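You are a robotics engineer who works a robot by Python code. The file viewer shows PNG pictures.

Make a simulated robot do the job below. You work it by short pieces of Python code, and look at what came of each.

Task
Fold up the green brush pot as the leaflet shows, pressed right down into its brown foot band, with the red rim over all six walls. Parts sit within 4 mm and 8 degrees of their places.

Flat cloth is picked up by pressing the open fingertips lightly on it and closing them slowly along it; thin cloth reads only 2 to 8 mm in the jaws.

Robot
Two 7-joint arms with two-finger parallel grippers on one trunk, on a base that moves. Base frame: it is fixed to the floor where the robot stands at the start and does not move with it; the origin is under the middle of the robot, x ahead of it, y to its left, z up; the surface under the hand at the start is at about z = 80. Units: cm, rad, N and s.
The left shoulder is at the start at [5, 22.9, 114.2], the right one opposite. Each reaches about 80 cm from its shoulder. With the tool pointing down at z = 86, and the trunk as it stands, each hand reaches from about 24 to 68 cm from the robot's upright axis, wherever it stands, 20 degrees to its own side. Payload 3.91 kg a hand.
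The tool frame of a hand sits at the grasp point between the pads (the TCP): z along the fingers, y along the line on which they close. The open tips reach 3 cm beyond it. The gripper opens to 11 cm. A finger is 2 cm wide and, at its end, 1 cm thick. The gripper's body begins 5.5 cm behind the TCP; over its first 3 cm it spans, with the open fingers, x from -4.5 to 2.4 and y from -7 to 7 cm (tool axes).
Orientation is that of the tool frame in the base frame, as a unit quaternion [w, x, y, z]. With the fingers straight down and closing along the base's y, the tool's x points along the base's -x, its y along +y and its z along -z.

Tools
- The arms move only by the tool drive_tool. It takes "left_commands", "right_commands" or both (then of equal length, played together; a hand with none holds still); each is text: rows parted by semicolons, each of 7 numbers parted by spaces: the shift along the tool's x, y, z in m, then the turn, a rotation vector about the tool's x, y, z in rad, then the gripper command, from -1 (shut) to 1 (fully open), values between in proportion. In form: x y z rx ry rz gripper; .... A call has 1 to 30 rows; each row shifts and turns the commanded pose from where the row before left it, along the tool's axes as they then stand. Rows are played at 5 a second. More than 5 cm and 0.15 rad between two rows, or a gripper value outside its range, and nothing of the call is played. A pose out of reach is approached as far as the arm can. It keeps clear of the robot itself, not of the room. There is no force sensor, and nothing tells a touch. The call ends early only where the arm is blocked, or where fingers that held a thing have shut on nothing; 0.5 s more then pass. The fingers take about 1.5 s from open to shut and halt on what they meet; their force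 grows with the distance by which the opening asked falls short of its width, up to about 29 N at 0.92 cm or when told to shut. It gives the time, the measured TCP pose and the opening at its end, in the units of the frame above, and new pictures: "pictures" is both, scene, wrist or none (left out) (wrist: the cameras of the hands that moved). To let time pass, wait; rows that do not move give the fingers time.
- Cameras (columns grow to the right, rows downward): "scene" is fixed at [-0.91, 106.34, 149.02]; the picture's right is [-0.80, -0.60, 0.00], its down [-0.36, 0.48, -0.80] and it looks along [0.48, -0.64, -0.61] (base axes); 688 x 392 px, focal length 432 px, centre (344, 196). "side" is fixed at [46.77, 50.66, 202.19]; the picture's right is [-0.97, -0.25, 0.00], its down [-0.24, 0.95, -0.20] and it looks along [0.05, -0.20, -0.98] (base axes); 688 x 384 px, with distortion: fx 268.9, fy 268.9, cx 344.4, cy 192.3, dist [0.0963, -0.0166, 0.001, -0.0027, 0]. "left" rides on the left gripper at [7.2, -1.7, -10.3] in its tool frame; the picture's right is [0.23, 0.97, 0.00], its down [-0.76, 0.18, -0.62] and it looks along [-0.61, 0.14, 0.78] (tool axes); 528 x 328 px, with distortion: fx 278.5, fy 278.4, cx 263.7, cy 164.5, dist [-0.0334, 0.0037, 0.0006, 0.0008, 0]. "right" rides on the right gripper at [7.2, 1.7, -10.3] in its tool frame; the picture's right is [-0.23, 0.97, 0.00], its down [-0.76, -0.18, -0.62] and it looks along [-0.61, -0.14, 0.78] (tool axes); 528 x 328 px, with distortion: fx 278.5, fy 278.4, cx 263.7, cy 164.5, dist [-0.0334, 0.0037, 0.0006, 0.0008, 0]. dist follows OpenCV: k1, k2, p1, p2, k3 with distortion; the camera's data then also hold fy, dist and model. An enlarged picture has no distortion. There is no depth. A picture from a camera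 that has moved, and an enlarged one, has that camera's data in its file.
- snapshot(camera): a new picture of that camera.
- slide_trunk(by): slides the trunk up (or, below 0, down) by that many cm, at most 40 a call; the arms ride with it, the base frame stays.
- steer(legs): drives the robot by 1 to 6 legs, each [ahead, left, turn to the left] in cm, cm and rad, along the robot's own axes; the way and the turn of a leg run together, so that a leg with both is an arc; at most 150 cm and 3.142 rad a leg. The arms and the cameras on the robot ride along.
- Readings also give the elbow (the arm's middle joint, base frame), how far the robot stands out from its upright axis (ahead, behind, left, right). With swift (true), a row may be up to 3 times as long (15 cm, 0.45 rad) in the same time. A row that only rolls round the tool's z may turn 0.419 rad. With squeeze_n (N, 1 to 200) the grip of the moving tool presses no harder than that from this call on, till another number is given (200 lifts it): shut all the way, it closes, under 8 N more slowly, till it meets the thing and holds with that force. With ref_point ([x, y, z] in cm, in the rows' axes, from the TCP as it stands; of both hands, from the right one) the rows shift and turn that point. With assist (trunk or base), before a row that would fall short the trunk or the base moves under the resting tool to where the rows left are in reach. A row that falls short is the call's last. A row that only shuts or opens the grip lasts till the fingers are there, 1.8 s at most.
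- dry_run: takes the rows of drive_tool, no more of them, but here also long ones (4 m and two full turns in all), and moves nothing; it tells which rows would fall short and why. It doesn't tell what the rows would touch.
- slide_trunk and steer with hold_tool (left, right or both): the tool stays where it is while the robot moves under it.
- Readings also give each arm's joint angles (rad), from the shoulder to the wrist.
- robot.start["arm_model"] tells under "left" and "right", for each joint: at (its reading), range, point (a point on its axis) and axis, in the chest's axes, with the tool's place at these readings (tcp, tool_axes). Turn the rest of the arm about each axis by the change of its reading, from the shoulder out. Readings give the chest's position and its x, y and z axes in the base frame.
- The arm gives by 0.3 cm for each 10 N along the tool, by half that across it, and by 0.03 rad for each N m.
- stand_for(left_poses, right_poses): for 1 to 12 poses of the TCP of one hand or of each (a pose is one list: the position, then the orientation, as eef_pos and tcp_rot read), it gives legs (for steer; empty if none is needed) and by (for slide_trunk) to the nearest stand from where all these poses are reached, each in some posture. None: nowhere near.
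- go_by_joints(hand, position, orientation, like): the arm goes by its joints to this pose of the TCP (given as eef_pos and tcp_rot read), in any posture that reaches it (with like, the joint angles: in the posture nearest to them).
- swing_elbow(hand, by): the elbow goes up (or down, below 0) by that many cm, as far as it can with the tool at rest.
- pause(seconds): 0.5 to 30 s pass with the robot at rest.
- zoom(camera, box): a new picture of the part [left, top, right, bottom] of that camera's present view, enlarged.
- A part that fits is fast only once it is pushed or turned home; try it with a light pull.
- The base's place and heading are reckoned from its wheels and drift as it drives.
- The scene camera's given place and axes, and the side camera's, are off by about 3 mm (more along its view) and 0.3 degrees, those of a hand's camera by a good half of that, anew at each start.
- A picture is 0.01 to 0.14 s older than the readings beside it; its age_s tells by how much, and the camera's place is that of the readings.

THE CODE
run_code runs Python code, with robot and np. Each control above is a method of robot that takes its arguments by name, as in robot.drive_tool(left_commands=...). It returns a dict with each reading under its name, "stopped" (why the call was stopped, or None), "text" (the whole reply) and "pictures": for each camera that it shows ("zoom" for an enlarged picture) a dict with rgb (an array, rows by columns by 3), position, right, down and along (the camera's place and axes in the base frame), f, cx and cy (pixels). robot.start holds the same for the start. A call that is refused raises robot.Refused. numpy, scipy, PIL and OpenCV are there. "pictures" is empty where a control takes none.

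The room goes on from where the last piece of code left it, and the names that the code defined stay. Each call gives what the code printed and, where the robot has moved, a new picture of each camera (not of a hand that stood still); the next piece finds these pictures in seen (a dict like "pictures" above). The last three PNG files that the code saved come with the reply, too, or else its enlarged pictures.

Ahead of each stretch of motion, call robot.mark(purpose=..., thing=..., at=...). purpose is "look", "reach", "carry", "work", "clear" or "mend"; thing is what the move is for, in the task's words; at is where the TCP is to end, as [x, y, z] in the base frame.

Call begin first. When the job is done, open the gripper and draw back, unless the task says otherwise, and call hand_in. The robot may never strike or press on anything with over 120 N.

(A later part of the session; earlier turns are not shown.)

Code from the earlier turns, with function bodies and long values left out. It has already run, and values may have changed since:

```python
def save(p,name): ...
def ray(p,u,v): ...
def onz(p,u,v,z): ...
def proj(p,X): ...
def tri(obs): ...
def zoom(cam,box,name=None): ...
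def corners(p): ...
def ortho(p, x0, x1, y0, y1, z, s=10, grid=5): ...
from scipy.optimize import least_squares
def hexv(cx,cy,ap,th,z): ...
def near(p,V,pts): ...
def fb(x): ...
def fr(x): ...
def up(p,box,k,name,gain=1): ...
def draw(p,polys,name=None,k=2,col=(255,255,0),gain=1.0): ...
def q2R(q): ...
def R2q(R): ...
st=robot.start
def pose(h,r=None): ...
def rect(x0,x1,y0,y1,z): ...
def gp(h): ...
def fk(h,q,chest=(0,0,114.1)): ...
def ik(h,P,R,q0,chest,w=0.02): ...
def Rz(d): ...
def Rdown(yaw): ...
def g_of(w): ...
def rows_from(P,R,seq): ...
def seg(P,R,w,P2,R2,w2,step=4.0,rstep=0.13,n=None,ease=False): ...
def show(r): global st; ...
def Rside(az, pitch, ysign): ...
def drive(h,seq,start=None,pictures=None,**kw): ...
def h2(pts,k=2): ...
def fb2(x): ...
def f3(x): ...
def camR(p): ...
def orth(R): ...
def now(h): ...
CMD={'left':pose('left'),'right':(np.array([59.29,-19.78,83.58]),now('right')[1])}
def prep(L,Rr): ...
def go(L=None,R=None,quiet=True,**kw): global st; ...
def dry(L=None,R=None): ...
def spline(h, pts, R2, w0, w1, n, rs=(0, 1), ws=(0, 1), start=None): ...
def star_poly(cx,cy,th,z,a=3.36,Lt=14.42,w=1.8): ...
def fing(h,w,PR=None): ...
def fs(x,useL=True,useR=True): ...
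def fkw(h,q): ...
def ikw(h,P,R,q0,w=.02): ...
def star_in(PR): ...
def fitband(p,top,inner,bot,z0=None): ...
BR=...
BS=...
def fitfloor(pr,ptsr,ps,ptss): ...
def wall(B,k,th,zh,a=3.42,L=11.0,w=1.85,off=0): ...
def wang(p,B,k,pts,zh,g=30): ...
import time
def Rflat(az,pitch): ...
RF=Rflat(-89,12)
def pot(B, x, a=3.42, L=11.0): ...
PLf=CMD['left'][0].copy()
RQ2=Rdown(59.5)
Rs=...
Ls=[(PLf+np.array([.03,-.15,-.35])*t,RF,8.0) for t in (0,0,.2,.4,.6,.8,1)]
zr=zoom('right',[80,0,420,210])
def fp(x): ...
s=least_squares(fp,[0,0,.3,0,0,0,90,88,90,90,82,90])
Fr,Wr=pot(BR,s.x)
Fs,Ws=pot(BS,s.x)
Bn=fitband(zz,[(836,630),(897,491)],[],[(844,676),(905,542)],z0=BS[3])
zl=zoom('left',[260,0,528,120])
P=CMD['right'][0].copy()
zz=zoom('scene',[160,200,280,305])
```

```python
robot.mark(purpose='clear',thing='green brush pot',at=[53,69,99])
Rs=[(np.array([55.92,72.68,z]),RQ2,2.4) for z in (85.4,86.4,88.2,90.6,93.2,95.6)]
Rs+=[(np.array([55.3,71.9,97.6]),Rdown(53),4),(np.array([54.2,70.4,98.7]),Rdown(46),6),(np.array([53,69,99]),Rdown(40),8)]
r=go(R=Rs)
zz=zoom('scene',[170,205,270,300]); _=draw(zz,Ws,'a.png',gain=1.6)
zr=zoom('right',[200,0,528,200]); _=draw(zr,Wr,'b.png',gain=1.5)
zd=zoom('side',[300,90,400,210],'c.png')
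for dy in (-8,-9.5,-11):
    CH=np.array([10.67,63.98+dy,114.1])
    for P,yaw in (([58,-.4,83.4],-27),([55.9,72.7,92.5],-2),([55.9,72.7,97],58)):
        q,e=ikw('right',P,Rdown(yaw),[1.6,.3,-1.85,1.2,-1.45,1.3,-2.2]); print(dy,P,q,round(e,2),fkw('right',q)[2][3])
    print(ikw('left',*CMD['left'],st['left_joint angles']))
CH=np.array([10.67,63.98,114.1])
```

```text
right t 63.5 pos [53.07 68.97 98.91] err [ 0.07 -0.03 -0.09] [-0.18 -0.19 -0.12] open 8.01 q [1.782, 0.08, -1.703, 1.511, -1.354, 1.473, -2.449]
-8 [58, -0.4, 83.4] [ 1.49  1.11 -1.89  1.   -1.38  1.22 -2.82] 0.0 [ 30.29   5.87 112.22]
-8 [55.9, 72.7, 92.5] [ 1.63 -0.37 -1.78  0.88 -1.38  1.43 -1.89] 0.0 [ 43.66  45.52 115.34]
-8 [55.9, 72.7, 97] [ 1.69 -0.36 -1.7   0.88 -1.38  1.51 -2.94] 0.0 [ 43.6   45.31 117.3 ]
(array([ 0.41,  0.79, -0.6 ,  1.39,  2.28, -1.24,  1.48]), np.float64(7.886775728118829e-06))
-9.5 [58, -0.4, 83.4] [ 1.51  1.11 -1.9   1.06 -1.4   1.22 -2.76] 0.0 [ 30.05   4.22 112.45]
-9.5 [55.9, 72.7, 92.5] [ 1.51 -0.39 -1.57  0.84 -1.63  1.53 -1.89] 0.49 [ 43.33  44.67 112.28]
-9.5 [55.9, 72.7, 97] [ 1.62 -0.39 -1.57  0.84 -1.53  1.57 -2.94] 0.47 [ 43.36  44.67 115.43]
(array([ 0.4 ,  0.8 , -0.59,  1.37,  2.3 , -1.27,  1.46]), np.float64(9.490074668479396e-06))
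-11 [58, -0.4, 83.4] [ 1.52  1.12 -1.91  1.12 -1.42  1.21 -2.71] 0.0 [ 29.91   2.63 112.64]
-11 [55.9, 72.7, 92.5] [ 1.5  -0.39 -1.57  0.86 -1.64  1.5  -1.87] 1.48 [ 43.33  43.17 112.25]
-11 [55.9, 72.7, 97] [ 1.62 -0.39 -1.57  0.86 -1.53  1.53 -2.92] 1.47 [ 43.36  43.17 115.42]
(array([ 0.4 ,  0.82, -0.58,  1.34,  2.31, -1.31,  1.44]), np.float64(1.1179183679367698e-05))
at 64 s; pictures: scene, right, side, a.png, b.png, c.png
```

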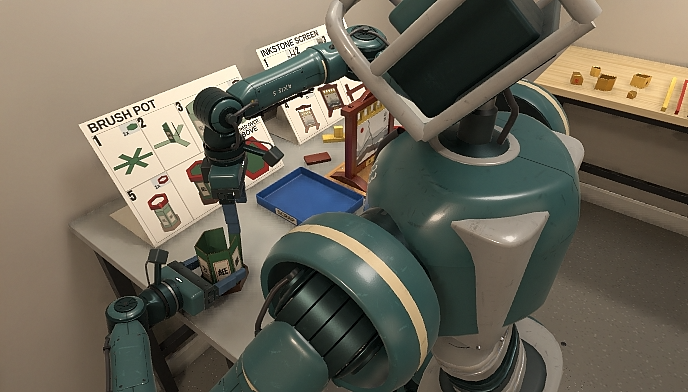

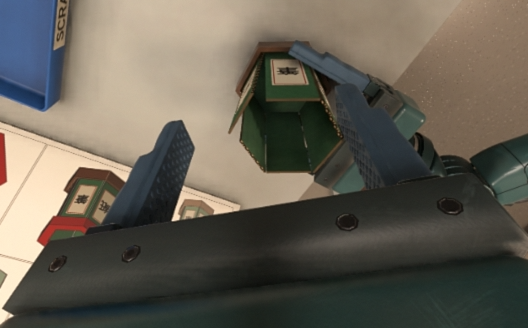

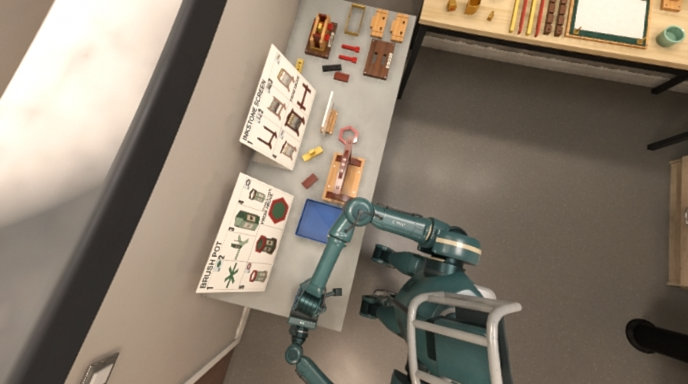

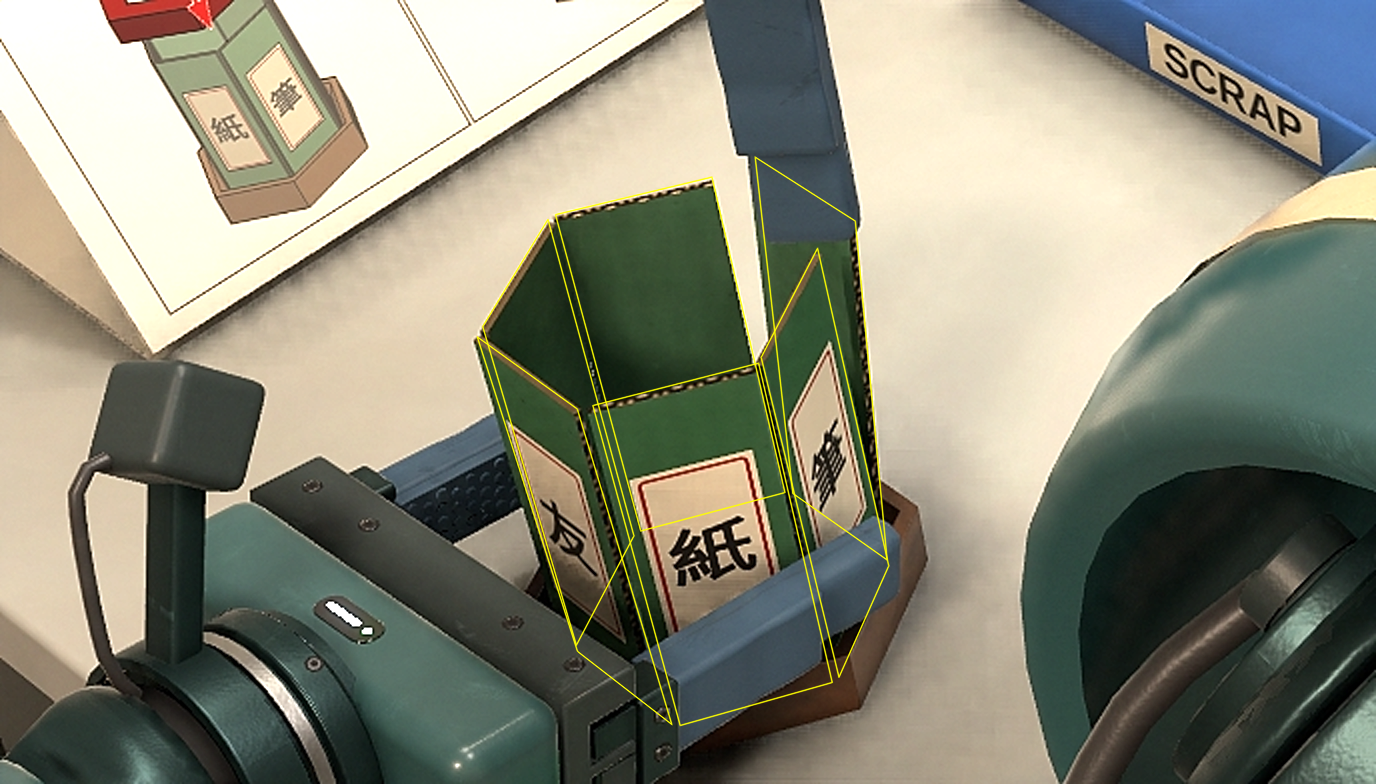

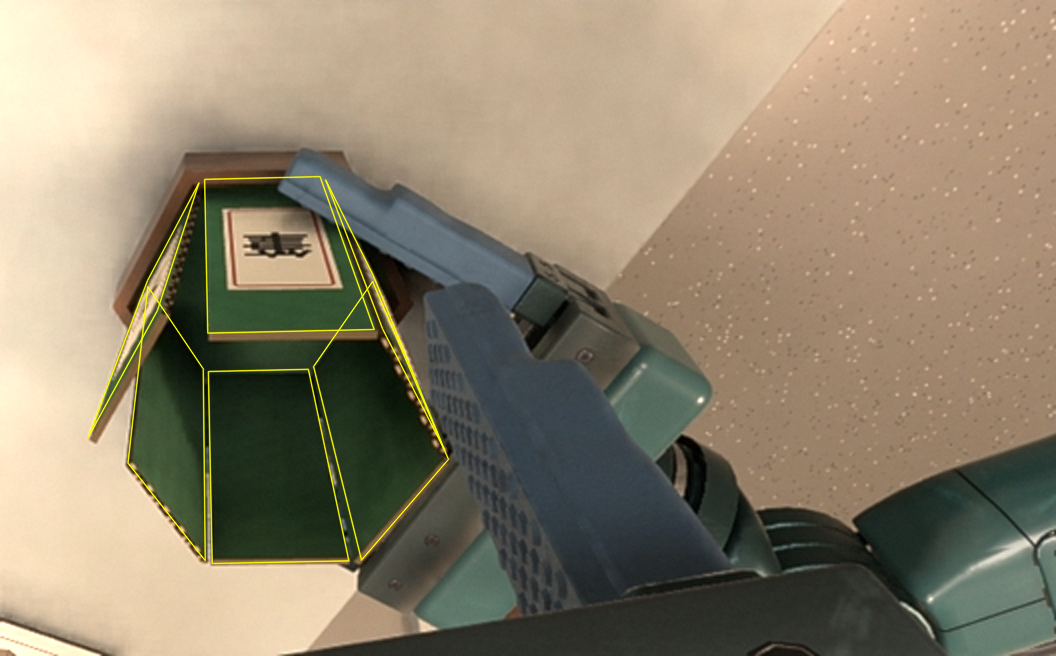

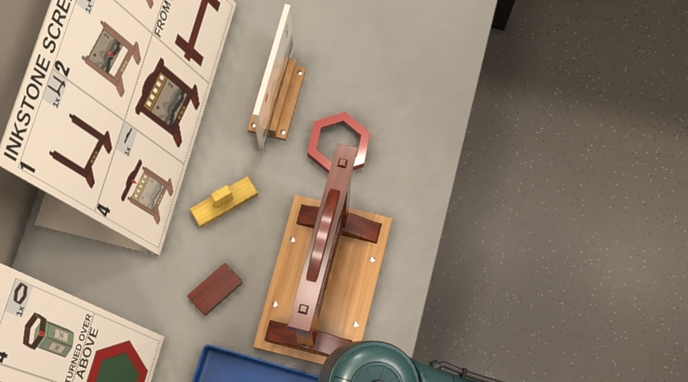

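```python
SCR=np.array([[x,y,z] for x in (53.6,55.9) for y in np.linspace(9.8,32.5,12) for z in (85,90,95,100,104.5)])
def clear_arm(pts):
    a,b=pts[3],pts[5]; t=np.clip((SCR-a)@(b-a)/((b-a)@(b-a)),0,1)
    return np.linalg.norm(SCR-(a+t[:,None]*(b-a)),axis=1).min()
for dx,dy in ((0,-7),(2,-6),(3,-5),(3,-6),(2,-7),(4,-4)):
    CH=np.array([10.67+dx,63.98+dy,114.1])
    for P,yaw in (([58,-.4,83.4],-27),([58,-.4,92],-27),([55.9,72.7,92.5],-2)):
        for q0 in ([1.6,.3,-1.85,1.2,-1.45,1.3,-2.2],):
            q,e=ikw('right',P,Rdown(yaw),q0); print(dx,dy,P,q,round(e,2),round(clear_arm(fkw('right',q)[2]),1))
CH=np.array([10.67,63.98,114.1])
print(robot.stand_for(right_poses=[[58,-.4,83.4]+R2q(Rdown(-27)),[55.9,72.7,92.5]+R2q(Rdown(-2))],left_poses=[[float(v) for v in CMD['left'][0]]+R2q(RF)])['text'])
```

```text
0 -7 [58, -0.4, 83.4] [ 1.48  1.1  -1.88  0.95 -1.37  1.23 -2.86] 0.0 8.7
0 -7 [58, -0.4, 92] [ 1.68  1.16 -1.87  1.04 -1.43  1.43 -2.82] 0.0 11.6
0 -7 [55.9, 72.7, 92.5] [ 1.64 -0.33 -1.78  0.94 -1.38  1.42 -1.88] 0.0 19.4
2 -6 [58, -0.4, 83.4] [ 1.49  1.17 -1.9   1.02 -1.38  1.22 -2.87] 0.0 8.7
2 -6 [58, -0.4, 92] [ 1.69  1.23 -1.87  1.1  -1.45  1.43 -2.83] 0.0 11.6
2 -6 [55.9, 72.7, 92.5] [ 1.66 -0.26 -1.78  1.1  -1.39  1.4  -1.78] 0.0 18.1
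3 -5 [58, -0.4, 83.4] [ 1.49  1.19 -1.9   1.02 -1.38  1.22 -2.89] 0.0 8.5
3 -5 [58, -0.4, 92] [ 1.69  1.26 -1.86  1.11 -1.46  1.43 -2.85] 0.0 11.5
3 -5 [55.9, 72.7, 92.5] [ 1.67 -0.22 -1.78  1.2  -1.39  1.39 -1.73] 0.0 17.6
3 -6 [58, -0.4, 83.4] [ 1.5   1.2  -1.91  1.07 -1.39  1.21 -2.85] 0.0 8.8
3 -6 [58, -0.4, 92] [ 1.7   1.27 -1.86  1.15 -1.47  1.43 -2.81] 0.0 11.6
3 -6 [55.9, 72.7, 92.5] [ 1.66 -0.25 -1.78  1.15 -1.39  1.39 -1.74] 0.0 17.6
2 -7 [58, -0.4, 83.4] [ 1.5   1.17 -1.9   1.06 -1.4   1.21 -2.83] 0.0 9.0
2 -7 [58, -0.4, 92] [ 1.7   1.24 -1.87  1.15 -1.46  1.43 -2.79] 0.0 11.7
2 -7 [55.9, 72.7, 92.5] [ 1.65 -0.3  -1.78  1.05 -1.39  1.41 -1.79] 0.0 18.1
4 -4 [58, -0.4, 83.4] [ 1.49  1.22 -1.9   1.03 -1.38  1.21 -2.91] 0.0 8.4
4 -4 [58, -0.4, 92] [ 1.69  1.29 -1.86  1.11 -1.46  1.44 -2.88] 0.0 11.3
4 -4 [55.9, 72.7, 92.5] [ 1.68 -0.18 -1.79  1.29 -1.4   1.38 -1.69] 0.0 17.3
legs: [[7.5, -7.5, 0.0], [0.0, 0.0, 0.262]]
by: 0.0
at 64 s; pictures: scene, side
```

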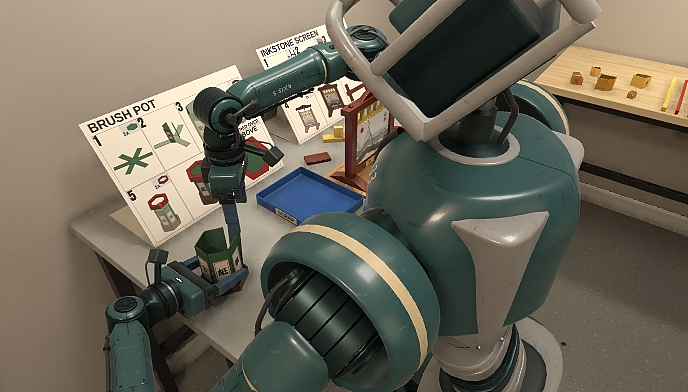

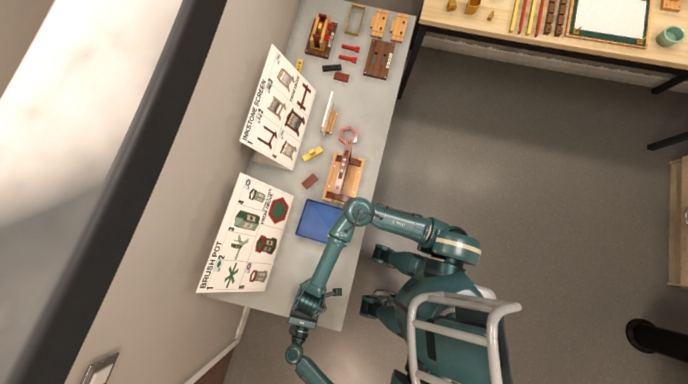

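```python
robot.mark(purpose='reach',thing='red rim',at=[58,-0.4,83.4])
r=robot.steer(legs=[[2.3,-7,0]],hold_tool='left'); show(r)
zz=zoom('scene',[170,205,270,300]); _=draw(zz,Ws,'a.png',gain=1.6)
print(CMD['left'][0],now('left')[0],now('right')[0])
```

```text
clock: 65.7
left_eef_pos: [56.07, 74.12, 84.04]
left_tcp_rot: [0.441, 0.554, -0.545, 0.449]
left_opening: 7.96
left_joint angles: [0.347, 0.831, -0.613, 1.494, 2.302, -1.168, 1.473]
left_elbow: [27.55, 101.7, 93.82]
right_eef_pos: [55.26, 62.0, 98.86]
right_tcp_rot: [-0.001, -0.342, 0.94, -0.001]
right_opening: 8.01
right_joint angles: [1.791, 0.077, -1.716, 1.51, -1.34, 1.464, -2.456]
right_elbow: [47.49, 32.95, 120.79]
trunk travel left (down, up): [-36.2, 14.1]
robot x, y, heading: [12.68, 57.29, -0.023]
stands out: [48.3, 29.5, 52.1, 29.5]
chest position: [12.83, 57.15, 114.21]
chest axes: [[0.9998, -0.0193, 0.0001], [0.0193, 0.9998, -0.0002], [-0.0001, 0.0002, 1.0]]
[55.89 74.15 84.04] [56.06 74.28 83.99] [55.18 61.88 98.86]
at 66 s; pictures: scene, right, side, a.png
```

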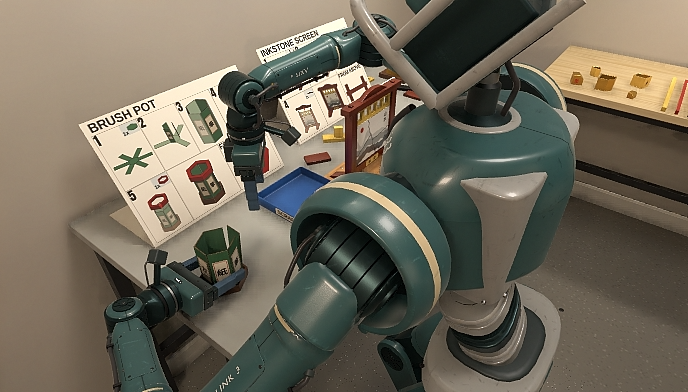

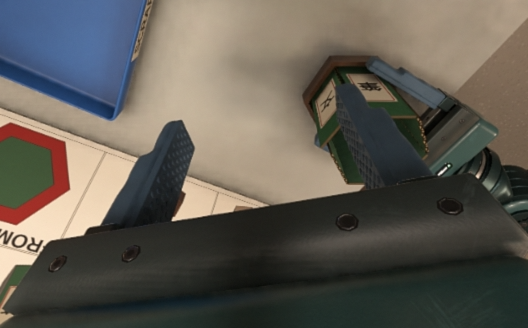

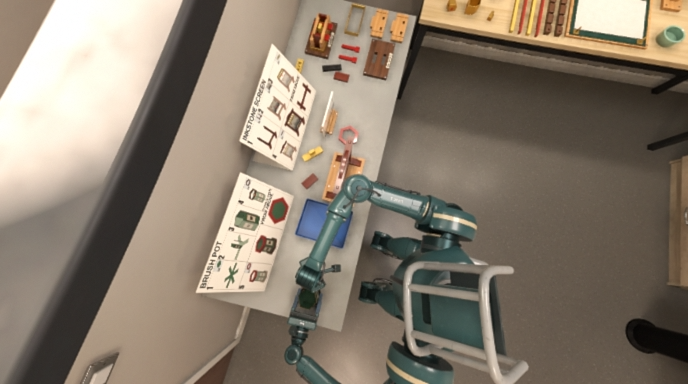

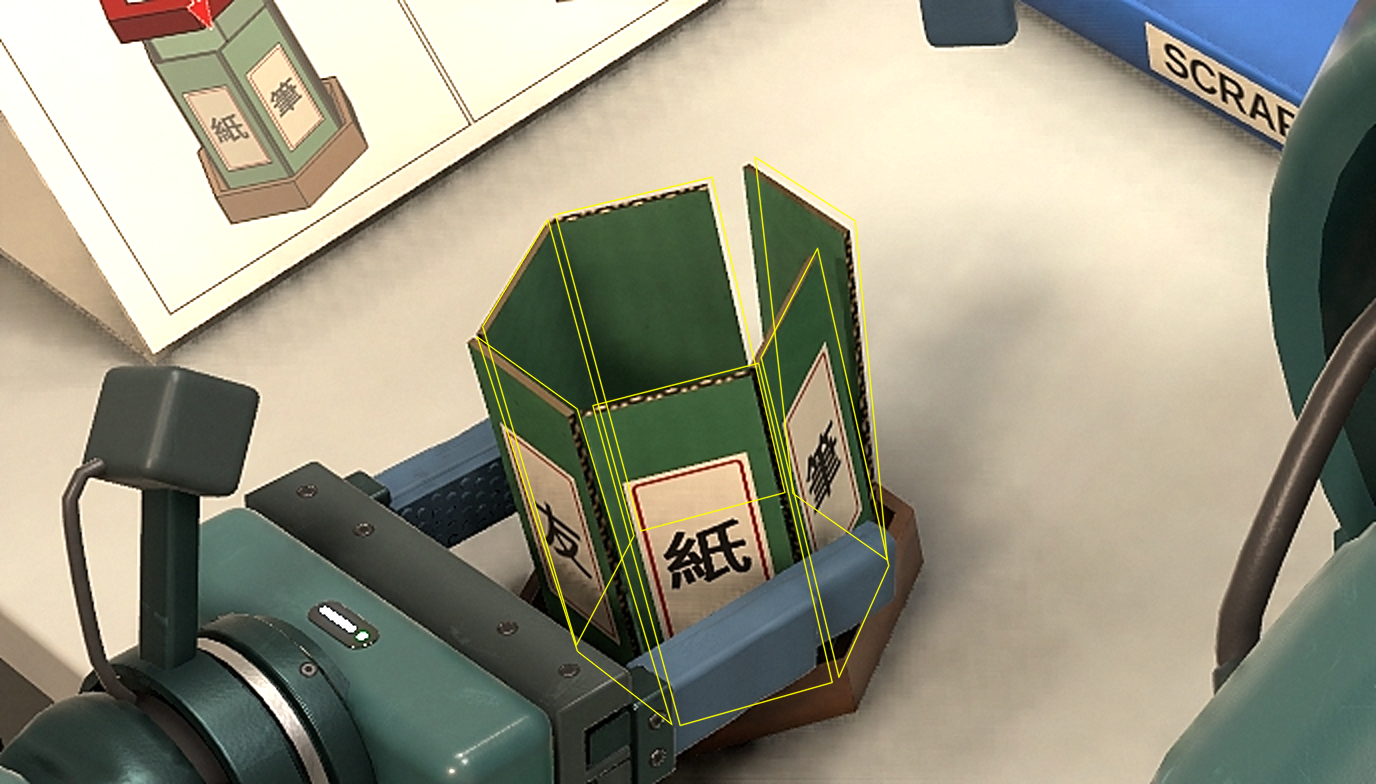

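```python
CH=np.array(st['chest position']); RH=Rz(np.degrees(-0.02))
CMD['right']=(np.array([55.22,61.95,98.9]),pose('right')[1]); CMD['left']=(np.array([56.02,74.15,84.03]),CMD['left'][1])
HP=np.array([[x,y,z] for x in (-2.4,2.4) for y in (-5,5) for z in (-5.5,-11)]+[[x,y,z] for x in (-1,1) for y in (-7,7) for z in (3,-2,-7)]+[[-4.5,y,-8] for y in (-2,2)]+[[9.5,y,-11] for y in (0,3.6)])
def check(seq):
    q=np.array(st['right_joint angles'])
    for p,R,w in seq:
        q,e=ikw('right',p,R,q); H=p+HP@R.T
        print(p,'hand',round(np.linalg.norm(H[:,None]-SCR[None],axis=2).min(),1),'arm',round(clear_arm(fkw('right',q)[2]),1),round(e,2),q[[1,3,6]])
RG=Rdown(-27.1)
Rs=spline('right',[[35,42,101],[35,4,101],[50,-4,97],[58,-0.8,88.5]],RG,8,11,25,ws=(0,.5))
check(Rs)
a,_=prep(None,Rs+seg([58,-.8,88.5],RG,11,[58,-.6,83.3],RG,11)); t=robot.dry_run(**a)['text']; print(t)
```

```text
[54.18 60.88 99.01] hand 22.3 arm 17.3 0.0 [ 0.12  1.58 -2.38]
[52.9  59.46 99.14] hand 20.7 arm 17.5 0.0 [ 0.17  1.67 -2.3 ]
[51.45 57.68 99.29] hand 18.8 arm 17.7 0.0 [ 0.24  1.77 -2.22]
[49.9  55.54 99.45] hand 16.5 arm 17.9 0.0 [ 0.31  1.88 -2.14]
[48.31 53.05 99.61] hand 14.3 arm 18.1 0.0 [ 0.4   1.99 -2.07]
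[46.74 50.22 99.76] hand 12.1 arm 18.4 0.0 [ 0.5   2.1  -2.02]
[45.26 47.09 99.89] hand 9.9 arm 18.8 0.0 [ 0.61  2.2  -1.98]
[ 43.91  43.67 100.  ] hand 8.4 arm 19.1 0.0 [ 0.75  2.3  -1.97]
[ 42.73  40.02 100.08] hand 8.0 arm 19.3 0.0 [ 0.9   2.38 -1.99]
[ 41.78  36.17 100.11] hand 8.3 arm 19.1 0.0 [ 1.07  2.43 -2.05]
[ 41.07  32.17 100.08] hand 8.5 arm 19.2 0.0 [ 1.24  2.46 -2.15]
[40.63 28.08 99.99] hand 8.9 arm 19.4 0.0 [ 1.41  2.45 -2.26]
[40.5  23.95 99.83] hand 9.1 arm 19.4 0.0 [ 1.55  2.41 -2.39]
[40.7  19.85 99.57] hand 8.9 arm 19.1 0.0 [ 1.66  2.33 -2.52]
[41.25 15.85 99.2 ] hand 8.3 arm 18.4 0.0 [ 1.72  2.23 -2.63]
[42.16 12.02 98.71] hand 7.2 arm 17.5 0.0 [ 1.74  2.12 -2.72]
[43.44  8.46 98.06] hand 5.7 arm 16.2 0.0 [ 1.73  1.98 -2.8 ]
[45.1   5.29 97.24] hand 5.0 arm 15.2 0.0 [ 1.69  1.84 -2.86]
[47.09  2.64 96.22] hand 4.4 arm 14.4 0.0 [ 1.63  1.7  -2.9 ]
[49.31  0.64 95.  ] hand 3.7 arm 13.9 0.0 [ 1.55  1.55 -2.92]
[51.59 -0.65 93.62] hand 3.6 arm 13.4 0.0 [ 1.46  1.42 -2.93]
[53.72 -1.25 92.18] hand 4.3 arm 12.9 0.0 [ 1.38  1.31 -2.92]
[55.54 -1.35 90.79] hand 5.0 arm 12.1 0.0 [ 1.31  1.22 -2.89]
[56.97 -1.13 89.53] hand 5.3 arm 11.2 0.0 [ 1.25  1.15 -2.86]
[58.  -0.8 88.5] hand 3.9 arm 10.4 0.0 [ 1.21  1.11 -2.82]
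every row is in reach
at 66 s; pictures: scene, side
```

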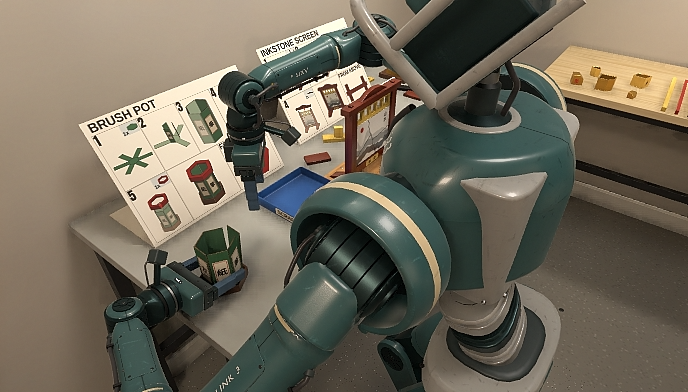

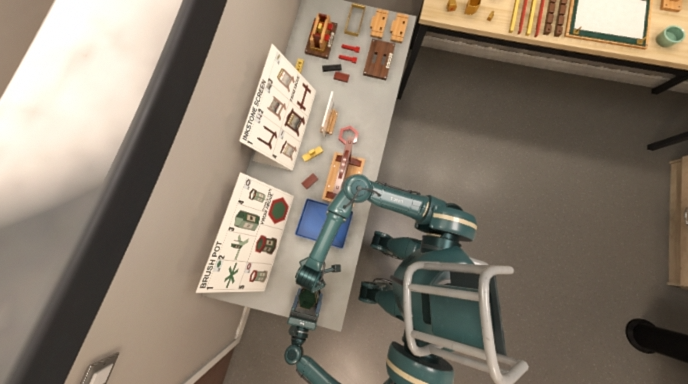

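```python
Rs=spline('right',[[36,42,101],[35,3,101],[49,-8,97],[58,-1.3,88.5]],RG,8,11,25,ws=(0,.5),rs=(0,.92))
a,_=prep(None,Rs); t=robot.dry_run(**a)['text']; print(t)
print(min(np.linalg.norm((p+HP@R.T)[:,None]-SCR[None],axis=2).min() for p,R,w in Rs))
if 'short' not in t:
    robot.mark(purpose='reach',thing='red rim',at=[58,-0.6,83.3])
    r=go(R=Rs)
    time.sleep(1.0)
    zq=zoom('right',[150,0,400,180]); _=draw(zq,[hexv(58,-.5,4.3,np.radians(32.9),81.53)],'a.png',gain=1.4)
```

```text
every row is in reach
4.338161351955217
right t 71.2 pos [57.9  -1.33 88.57] err [-0.1  -0.03  0.07] [0.05 0.22 0.03] open 10.88 q [1.684, 1.206, -1.997, 1.089, -1.381, 1.312, -2.838]
at 71 s; pictures: scene, right, side, a.png
```

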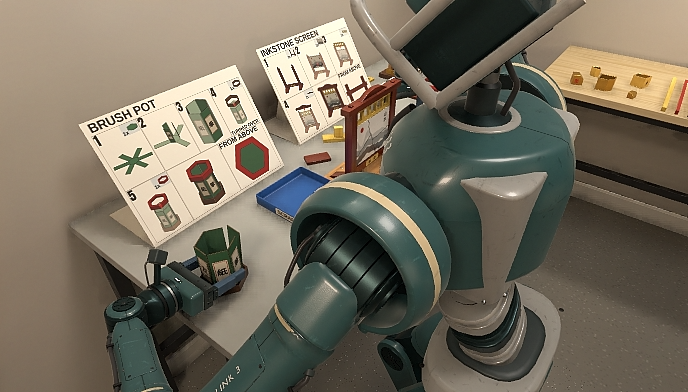

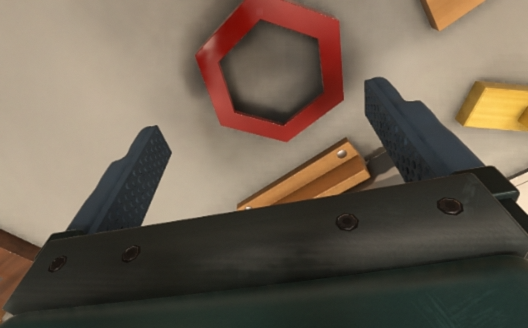

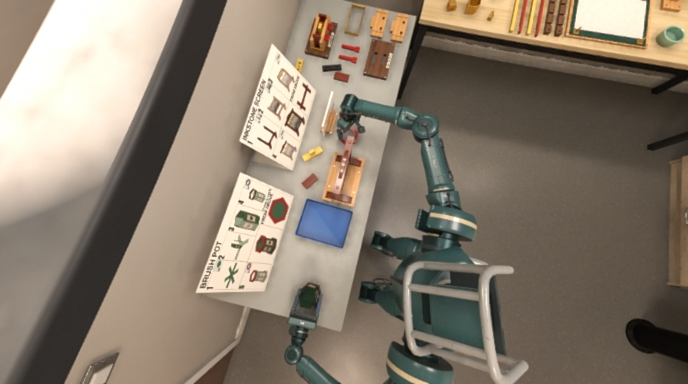

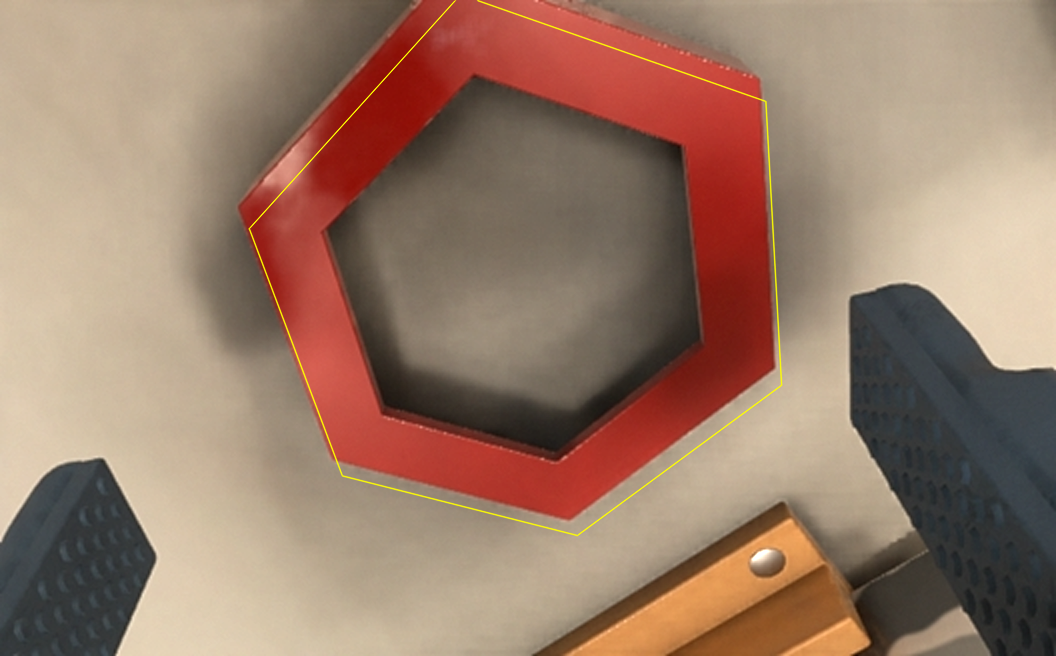

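```python
def fitrim(p,outer,inner,g):
    s=least_squares(lambda x: near(p,hexv(x[0],x[1],4.3,x[2],x[3]),h2(outer))+near(p,hexv(x[0],x[1],x[4],x[2],x[3]),h2(inner)),list(g)+[3.05]); print(s.x,np.degrees(s.x[2]),np.abs(s.fun).max()); return s.x
M=fitrim(zq,[(760,78),(774,370),(569,520),(333,460),(238,206)],[(473,73),(684,145),(703,343),(557,461),(382,414),(322,231)],[58,-.5,np.radians(33),81.5])
zq2=zoom('right',[150,0,400,180]); dd=np.abs(zq2['rgb'].astype(int)-zq['rgb']).mean(); print(dd)
if dd<4:
    RG=Rdown(np.degrees(M[2])-60); G=np.array([M[0],M[1],83.3])
    r=go(R=spline('right',[G+[0,0,3.5],G],RG,11,10.3,5,ws=(.5,1)))
    time.sleep(.6)
    zq=zoom('right',[130,20,400,200]); _=draw(zq,[hexv(M[0],M[1],4.3,M[2],M[3])],'a.png',gain=1.4)
```

```text
[57.65 -0.4   0.57 81.47  3.06] 32.679699743390174 0.061106120830995564
5.995474947647204
at 71 s; pictures: 176_zoom.png
```

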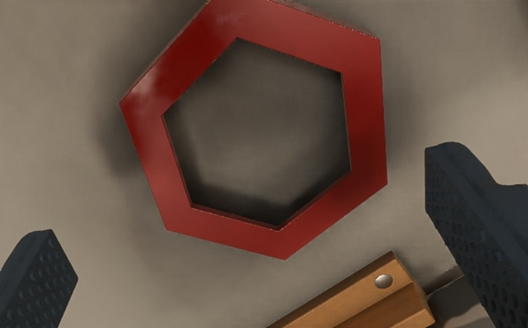

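```python
RG=Rdown(np.degrees(M[2])-60); G=np.array([M[0]+.05,M[1],83.28])
r=go(R=spline('right',[G+[0,0,3.5],G],RG,11,10.3,5,ws=(.5,1)))
time.sleep(.6)
zq=zoom('right',[130,10,400,200]); _=draw(zq,[hexv(M[0],M[1],4.3,M[2],M[3])],'a.png',gain=1.4)
```

```text
right t 72.7 pos [57.57 -0.43 83.15] err [-0.13 -0.03 -0.13] [0.08 0.33 0.14] open 10.3 q [1.559, 1.178, -2.002, 1.084, -1.356, 1.187, -2.822]
at 73 s; pictures: scene, right, side, a.png
```

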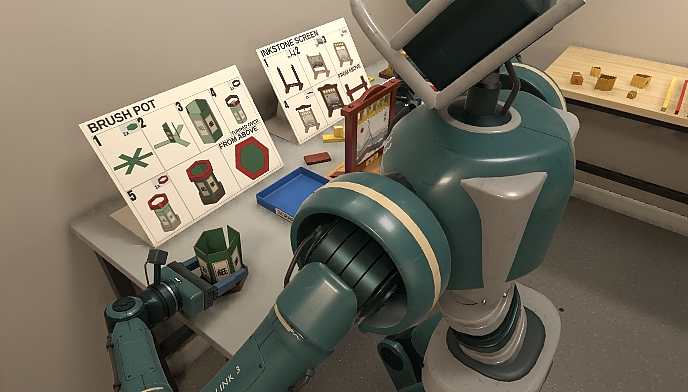

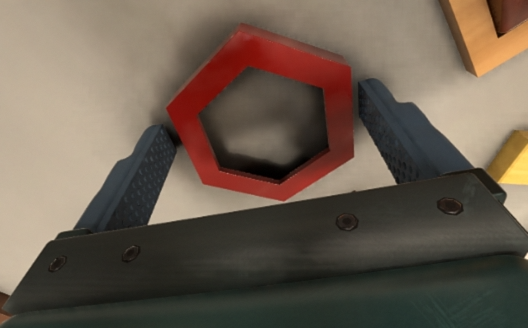

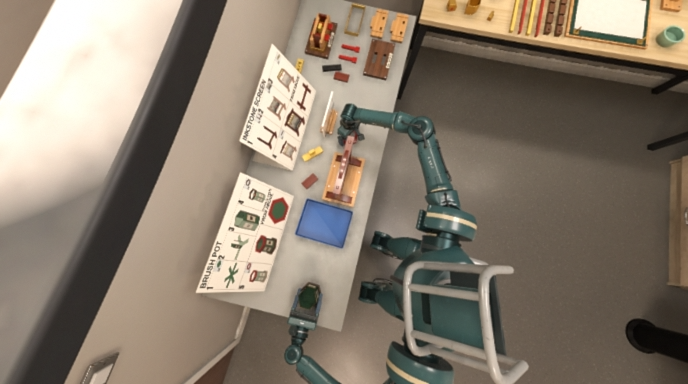

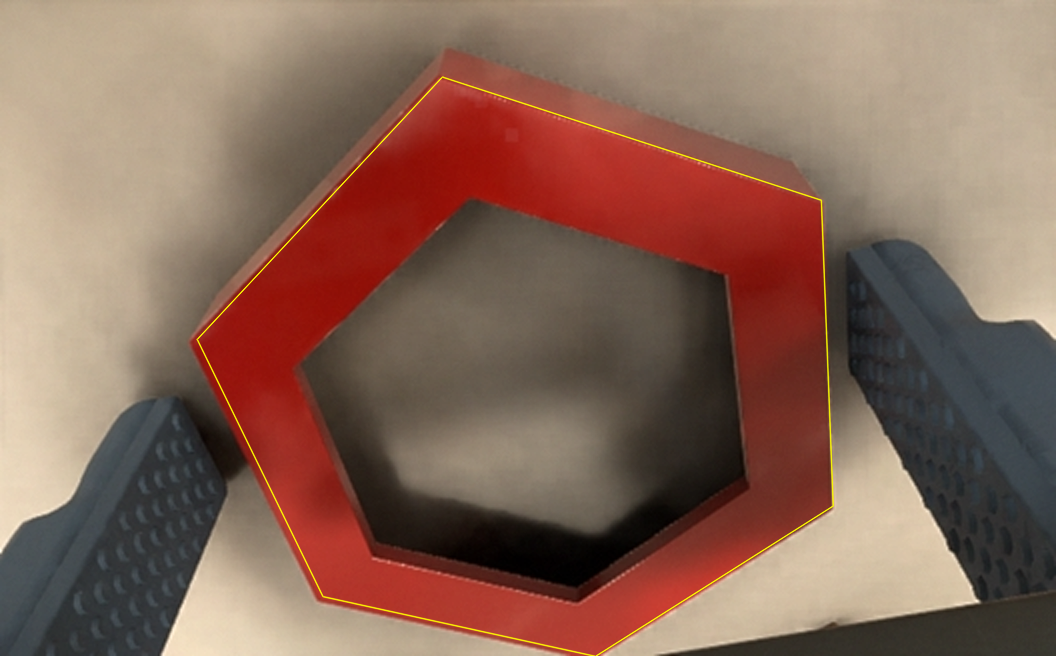

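```python
r=go(R=[(*CMD['right'],0)],squeeze_n=24)
RM=Rdown(-2.5)
Rs=spline('right',[[57,-3,96],[36,-12,101],[33,25,101],[43,54,101],[56,72.4,96.6]],RM,0,0,29,rs=(.05,.7))
print(min(np.linalg.norm((p+HP@R.T)[:,None]-SCR[None],axis=2).min() for p,R,w in Rs[1:]),max(np.linalg.norm(a[0]-b[0]) for a,b in zip(Rs,Rs[1:])))
print([p for p,_,_ in Rs[:5]+Rs[-5:]])
a,_=prep(None,Rs); t=robot.dry_run(**a)['text']; print(t)
if 8.2<r['right_opening']<8.8 and 'short' not in t and min(np.linalg.norm((p+HP@R.T)[:,None]-SCR[None],axis=2).min() for p,R,w in Rs[1:])>3:
    robot.mark(purpose='carry',thing='red rim',at=[56,72.7,93.1])
    r=go(R=Rs)
    time.sleep(.6)
    zz=zoom('scene',[175,195,255,275]); _=draw(zz,[],'a.png',gain=1.8)
    zr=zoom('right',[130,10,400,210]); _=draw(zr,[],'b.png',gain=1.6)
```

```text
right t 73.6 pos [57.57 -0.43 83.18] err [-0.13 -0.03 -0.1 ] [0.08 0.33 0.14] open 8.59 q [1.56, 1.18, -2.002, 1.086, -1.358, 1.187, -2.822]
4.905624863704241 4.300424624588524
[array([57.5 , -0.74, 84.75]), array([56.97, -1.22, 86.52]), array([55.96, -1.76, 88.46]), array([54.43, -2.2 , 90.5 ]), array([52.37, -2.28, 92.51]), array([51.65, 65.49, 97.93]), array([52.94, 67.7 , 97.57]), array([54.11, 69.6 , 97.21]), array([55.15, 71.17, 96.88]), array([56. , 72.4, 96.6])]
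every row is in reach
right t 79.9 pos [56.   72.4  96.48] err [ 0.    0.   -0.12] [-0.11  0.23  0.09] open 8.59 q [1.731, -0.284, -1.745, 1.072, -1.326, 1.459, -1.791]
at 80 s; pictures: scene, right, side, a.png, b.png
```

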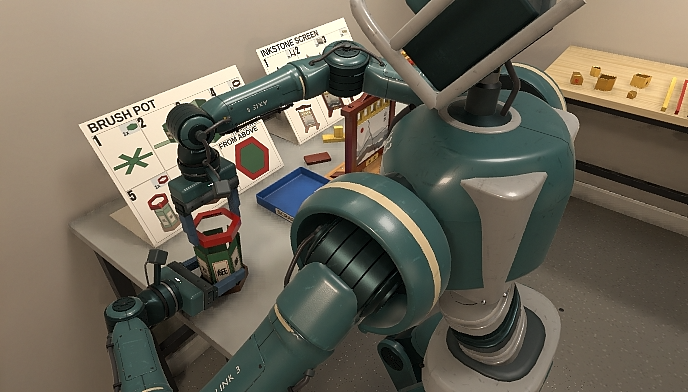

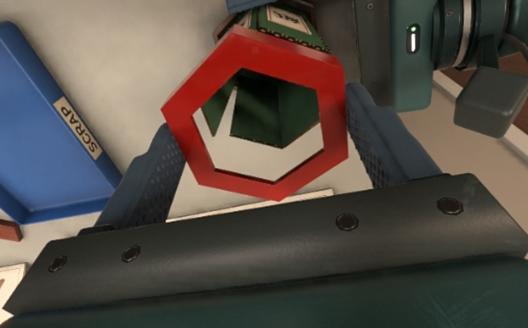

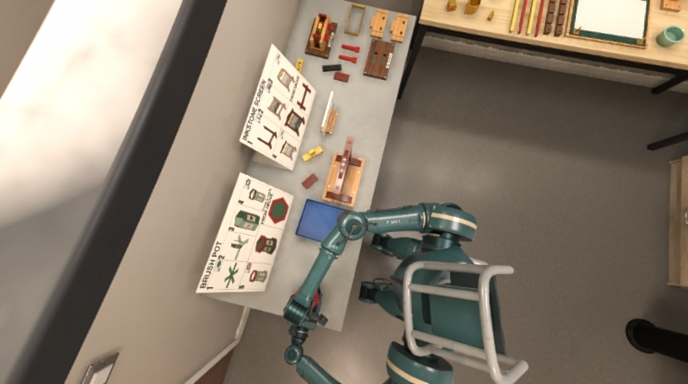

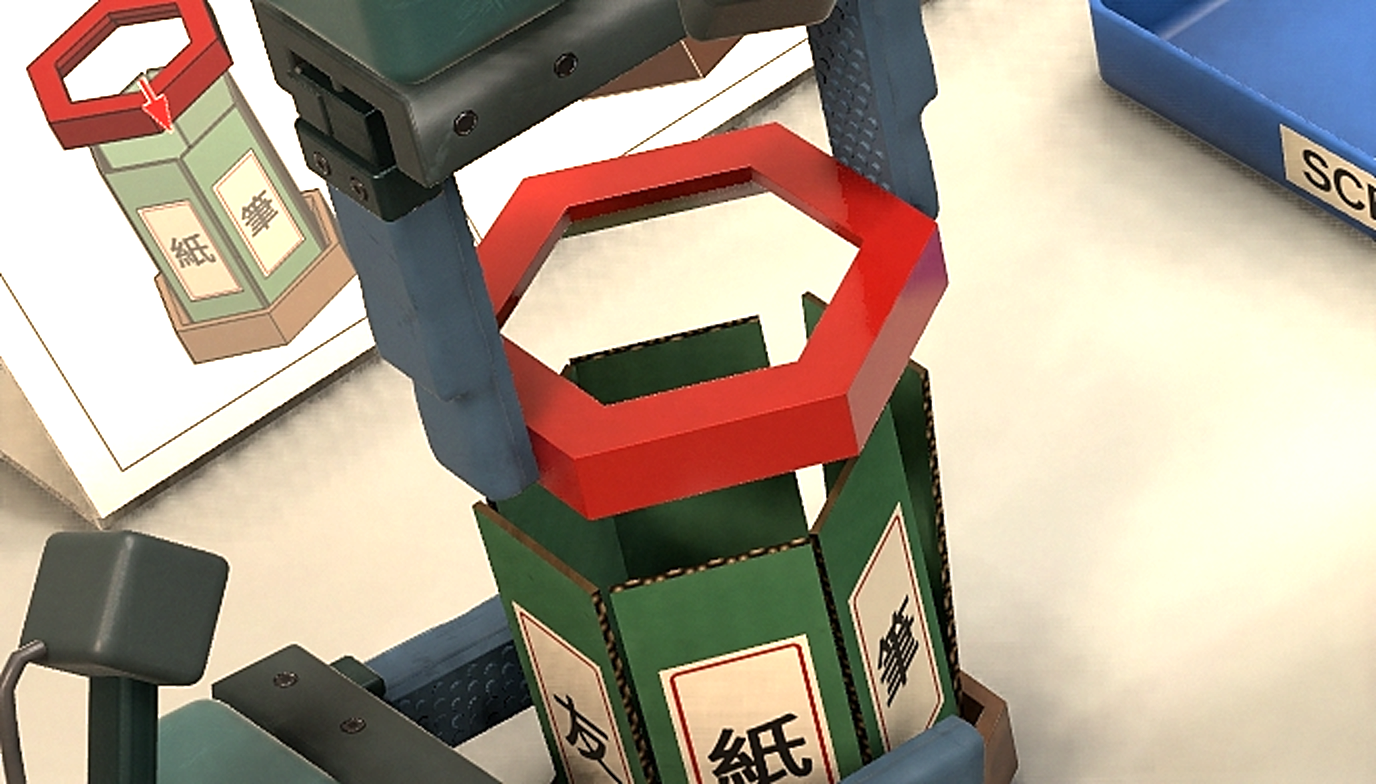

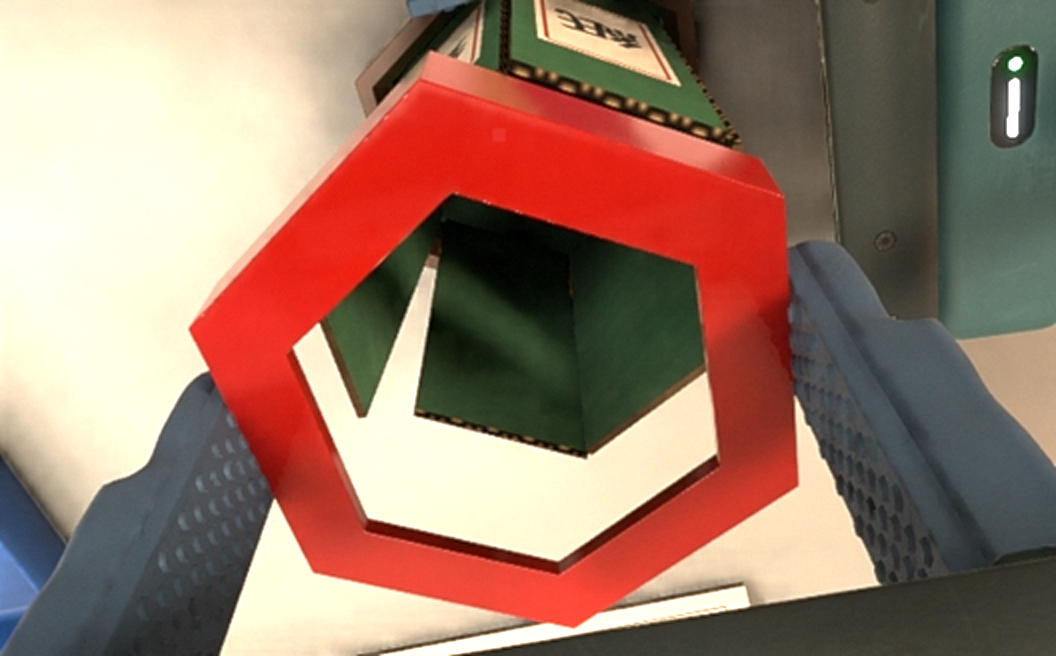

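```python
MR=fitrim(zr,[(420,79),(783,197),(797,486),(575,627),(313,570),(189,329)],[(452,193),(697,265),(719,465),(559,575),(366,531),(288,351)],[56,72.4,-.04,94.8])
MS=fitrim(zz,[(776,122),(936,223),(847,393),(577,457),(525,179)],[(751,167),(861,247),(798,362),(604,405),(568,207)],[56,72,-.04,95.4])
print(now('right')[0])
s=least_squares(lambda x: near(zz,hexv(MS[0],MS[1],4.3,MS[2],MS[3]-x[0]),h2([(948,282),(858,455),(592,520)])),[1.5]); hr=s.x[0]; print('h',hr,s.fun)
n5=np.array([np.cos(MS[2]-np.pi/6),np.sin(MS[2]-np.pi/6)])
print('mouth',[(onz(zz,u,v,MS[3]-hr)[:2]-MS[:2])@n5 for u,v in h2([(563,237),(768,192)])])
# shift the scene camera so that it agrees on the rim
def shifted(p,d):
    q=dict(p); q['position']=p['position']+d; return q
DS=np.array([MR[0]-MS[0],MR[1]-MS[1],MR[3]-MS[3]]); print(DS)
zs=shifted(zz,DS)
for a,b in (((416,413),(758,317)),((586,456),(571,359)),((509,69),(808,540)),((738,139),(614,589)),((363,416),(808,292))):
    print(tri([(zr,*h2([a])[0]),(zs,*h2([b])[0])]))
tops={1:[(478,503),(598,592)],2:[(614,589),(808,540)],3:[(818,530)],4:[(808,292),(925,372)],5:[(571,359),(758,317)],0:[(570,366)]}
def radii(p,tops,Mx,zt):
    for k,v in sorted(tops.items()):
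        t=Mx[2]+np.radians(30+60*k); n=np.array([np.cos(t),np.sin(t)]); m=np.array([-n[1],n[0]])
        X=np.array([onz(p,u,w,zt)[:2]-Mx[:2] for u,w in h2(v)]); print(k,'r',X@n,'lat',X@m)
radii(zs,tops,MR,91.1)
print(); radii(zr,{5:[(416,413),(586,456)],0:[(590,451),(704,369)],2:[(509,69),(738,139)],4:[(363,416),(324,322)]},MR,91.1)
up(zz,(230,70,450,190),6,'a.png',2.2)
```

```text
[56.05 72.17 -0.04 94.81  3.06] -2.535743634607145 0.028281957338901008
[56.09 71.59 -0.04 95.07  3.06] -2.1423015558752607 0.1270557740379269
[55.89 72.37 96.51]
h 1.5704980386202088 [ 0.01  0.04  0.01 -0.02 -0.03 -0.02]
mouth [np.float64(4.2194622825563455), np.float64(4.181083715820314)]
[-0.04  0.58 -0.26]
(array([57.71, 69.59, 91.22]), [0.012974194531705735, 0.012974194531700237])
(array([59.72, 72.7 , 91.2 ]), [0.036320230915403866, 0.0363202309154214])
(array([52.05, 73.21, 91.06]), [0.013213260101808125, 0.013213260101823658])
(array([53.94, 76.5 , 91.26]), [0.13869353986951571, 0.13869353986952043])
(array([57.44, 68.52, 91.3 ]), [0.01270267979799877, 0.01270267979800353])
0 r [3.54] lat [-1.14]
1 r [4.33 4.32] lat [-1.7   2.12]
2 r [4.02 3.98] lat [-2.39  1.27]
3 r [3.17] lat [-2.52]
4 r [3.72 3.66] lat [ 1.74 -2.05]
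5 r [2.96 2.94] lat [ 2.46 -1.27]

0 r [3.48 3.51] lat [-1.12  1.82]
2 r [3.94 4.03] lat [ 1.29 -2.7 ]
4 r [3.64 3.66] lat [ 1.66 -0.52]
5 r [2.86 2.85] lat [-1.29  2.41]
at 80 s; pictures: a.png
```

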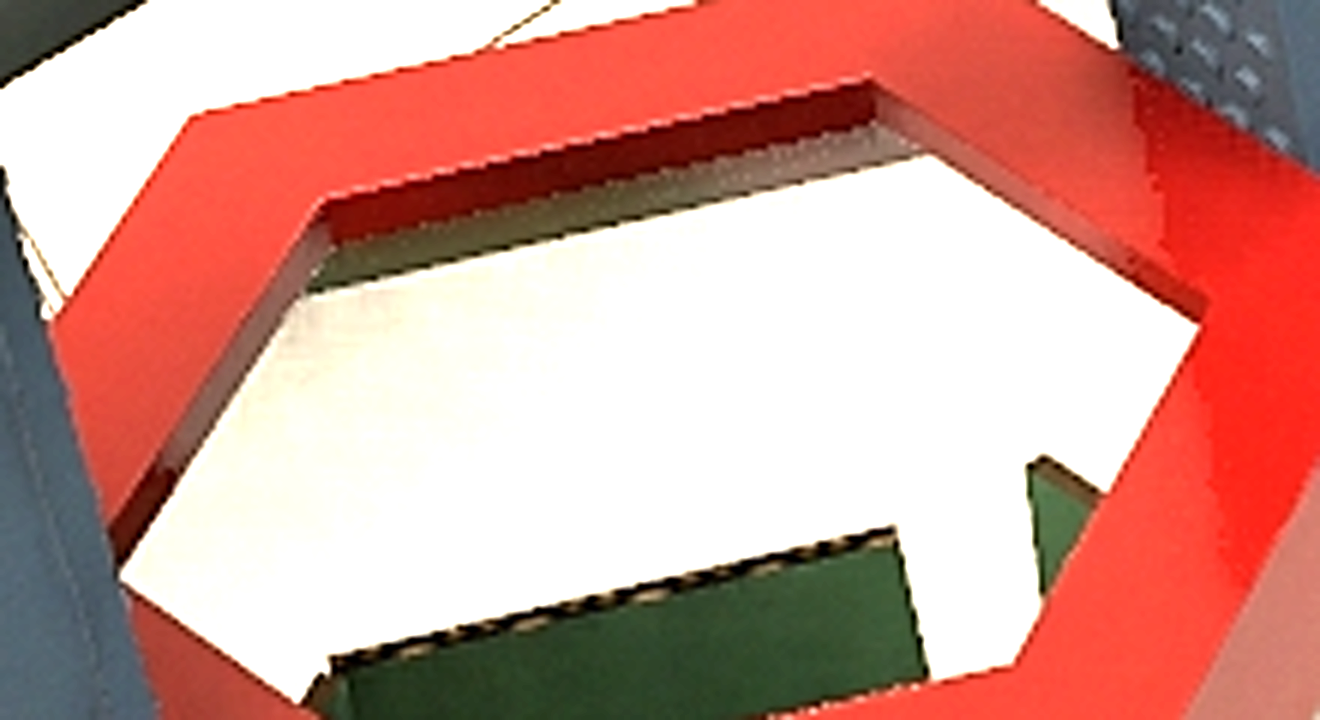

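```python
PLn,RLn=now('left'); print(PLn,CMD['left'][0])
z1=zoom('scene',[195,255,265,305]); z1s=shifted(z1,np.array([0.22,0.43,-0.6]))
fl=[PLn+np.array([[x,y,z] for x,z in ((-1,3),(1,3),(1,-5),(-1,-5))])@RLn.T for y in (4.0,5.0)]
_=draw(z1s,fl+[hexv(55.93,72.85,4.29,np.radians(-2.3),81.98)],'a.png',gain=1.8)
_=draw(z1s,[],'b.png',gain=2.0)
z2=zoom('left',[60,40,460,280]); _=draw(z2,[],'c.png',gain=1.8)
```

```text
[56.08 74.24 84.  ] [56.02 74.15 84.03]
at 80 s; pictures: a.png, b.png, c.png
```

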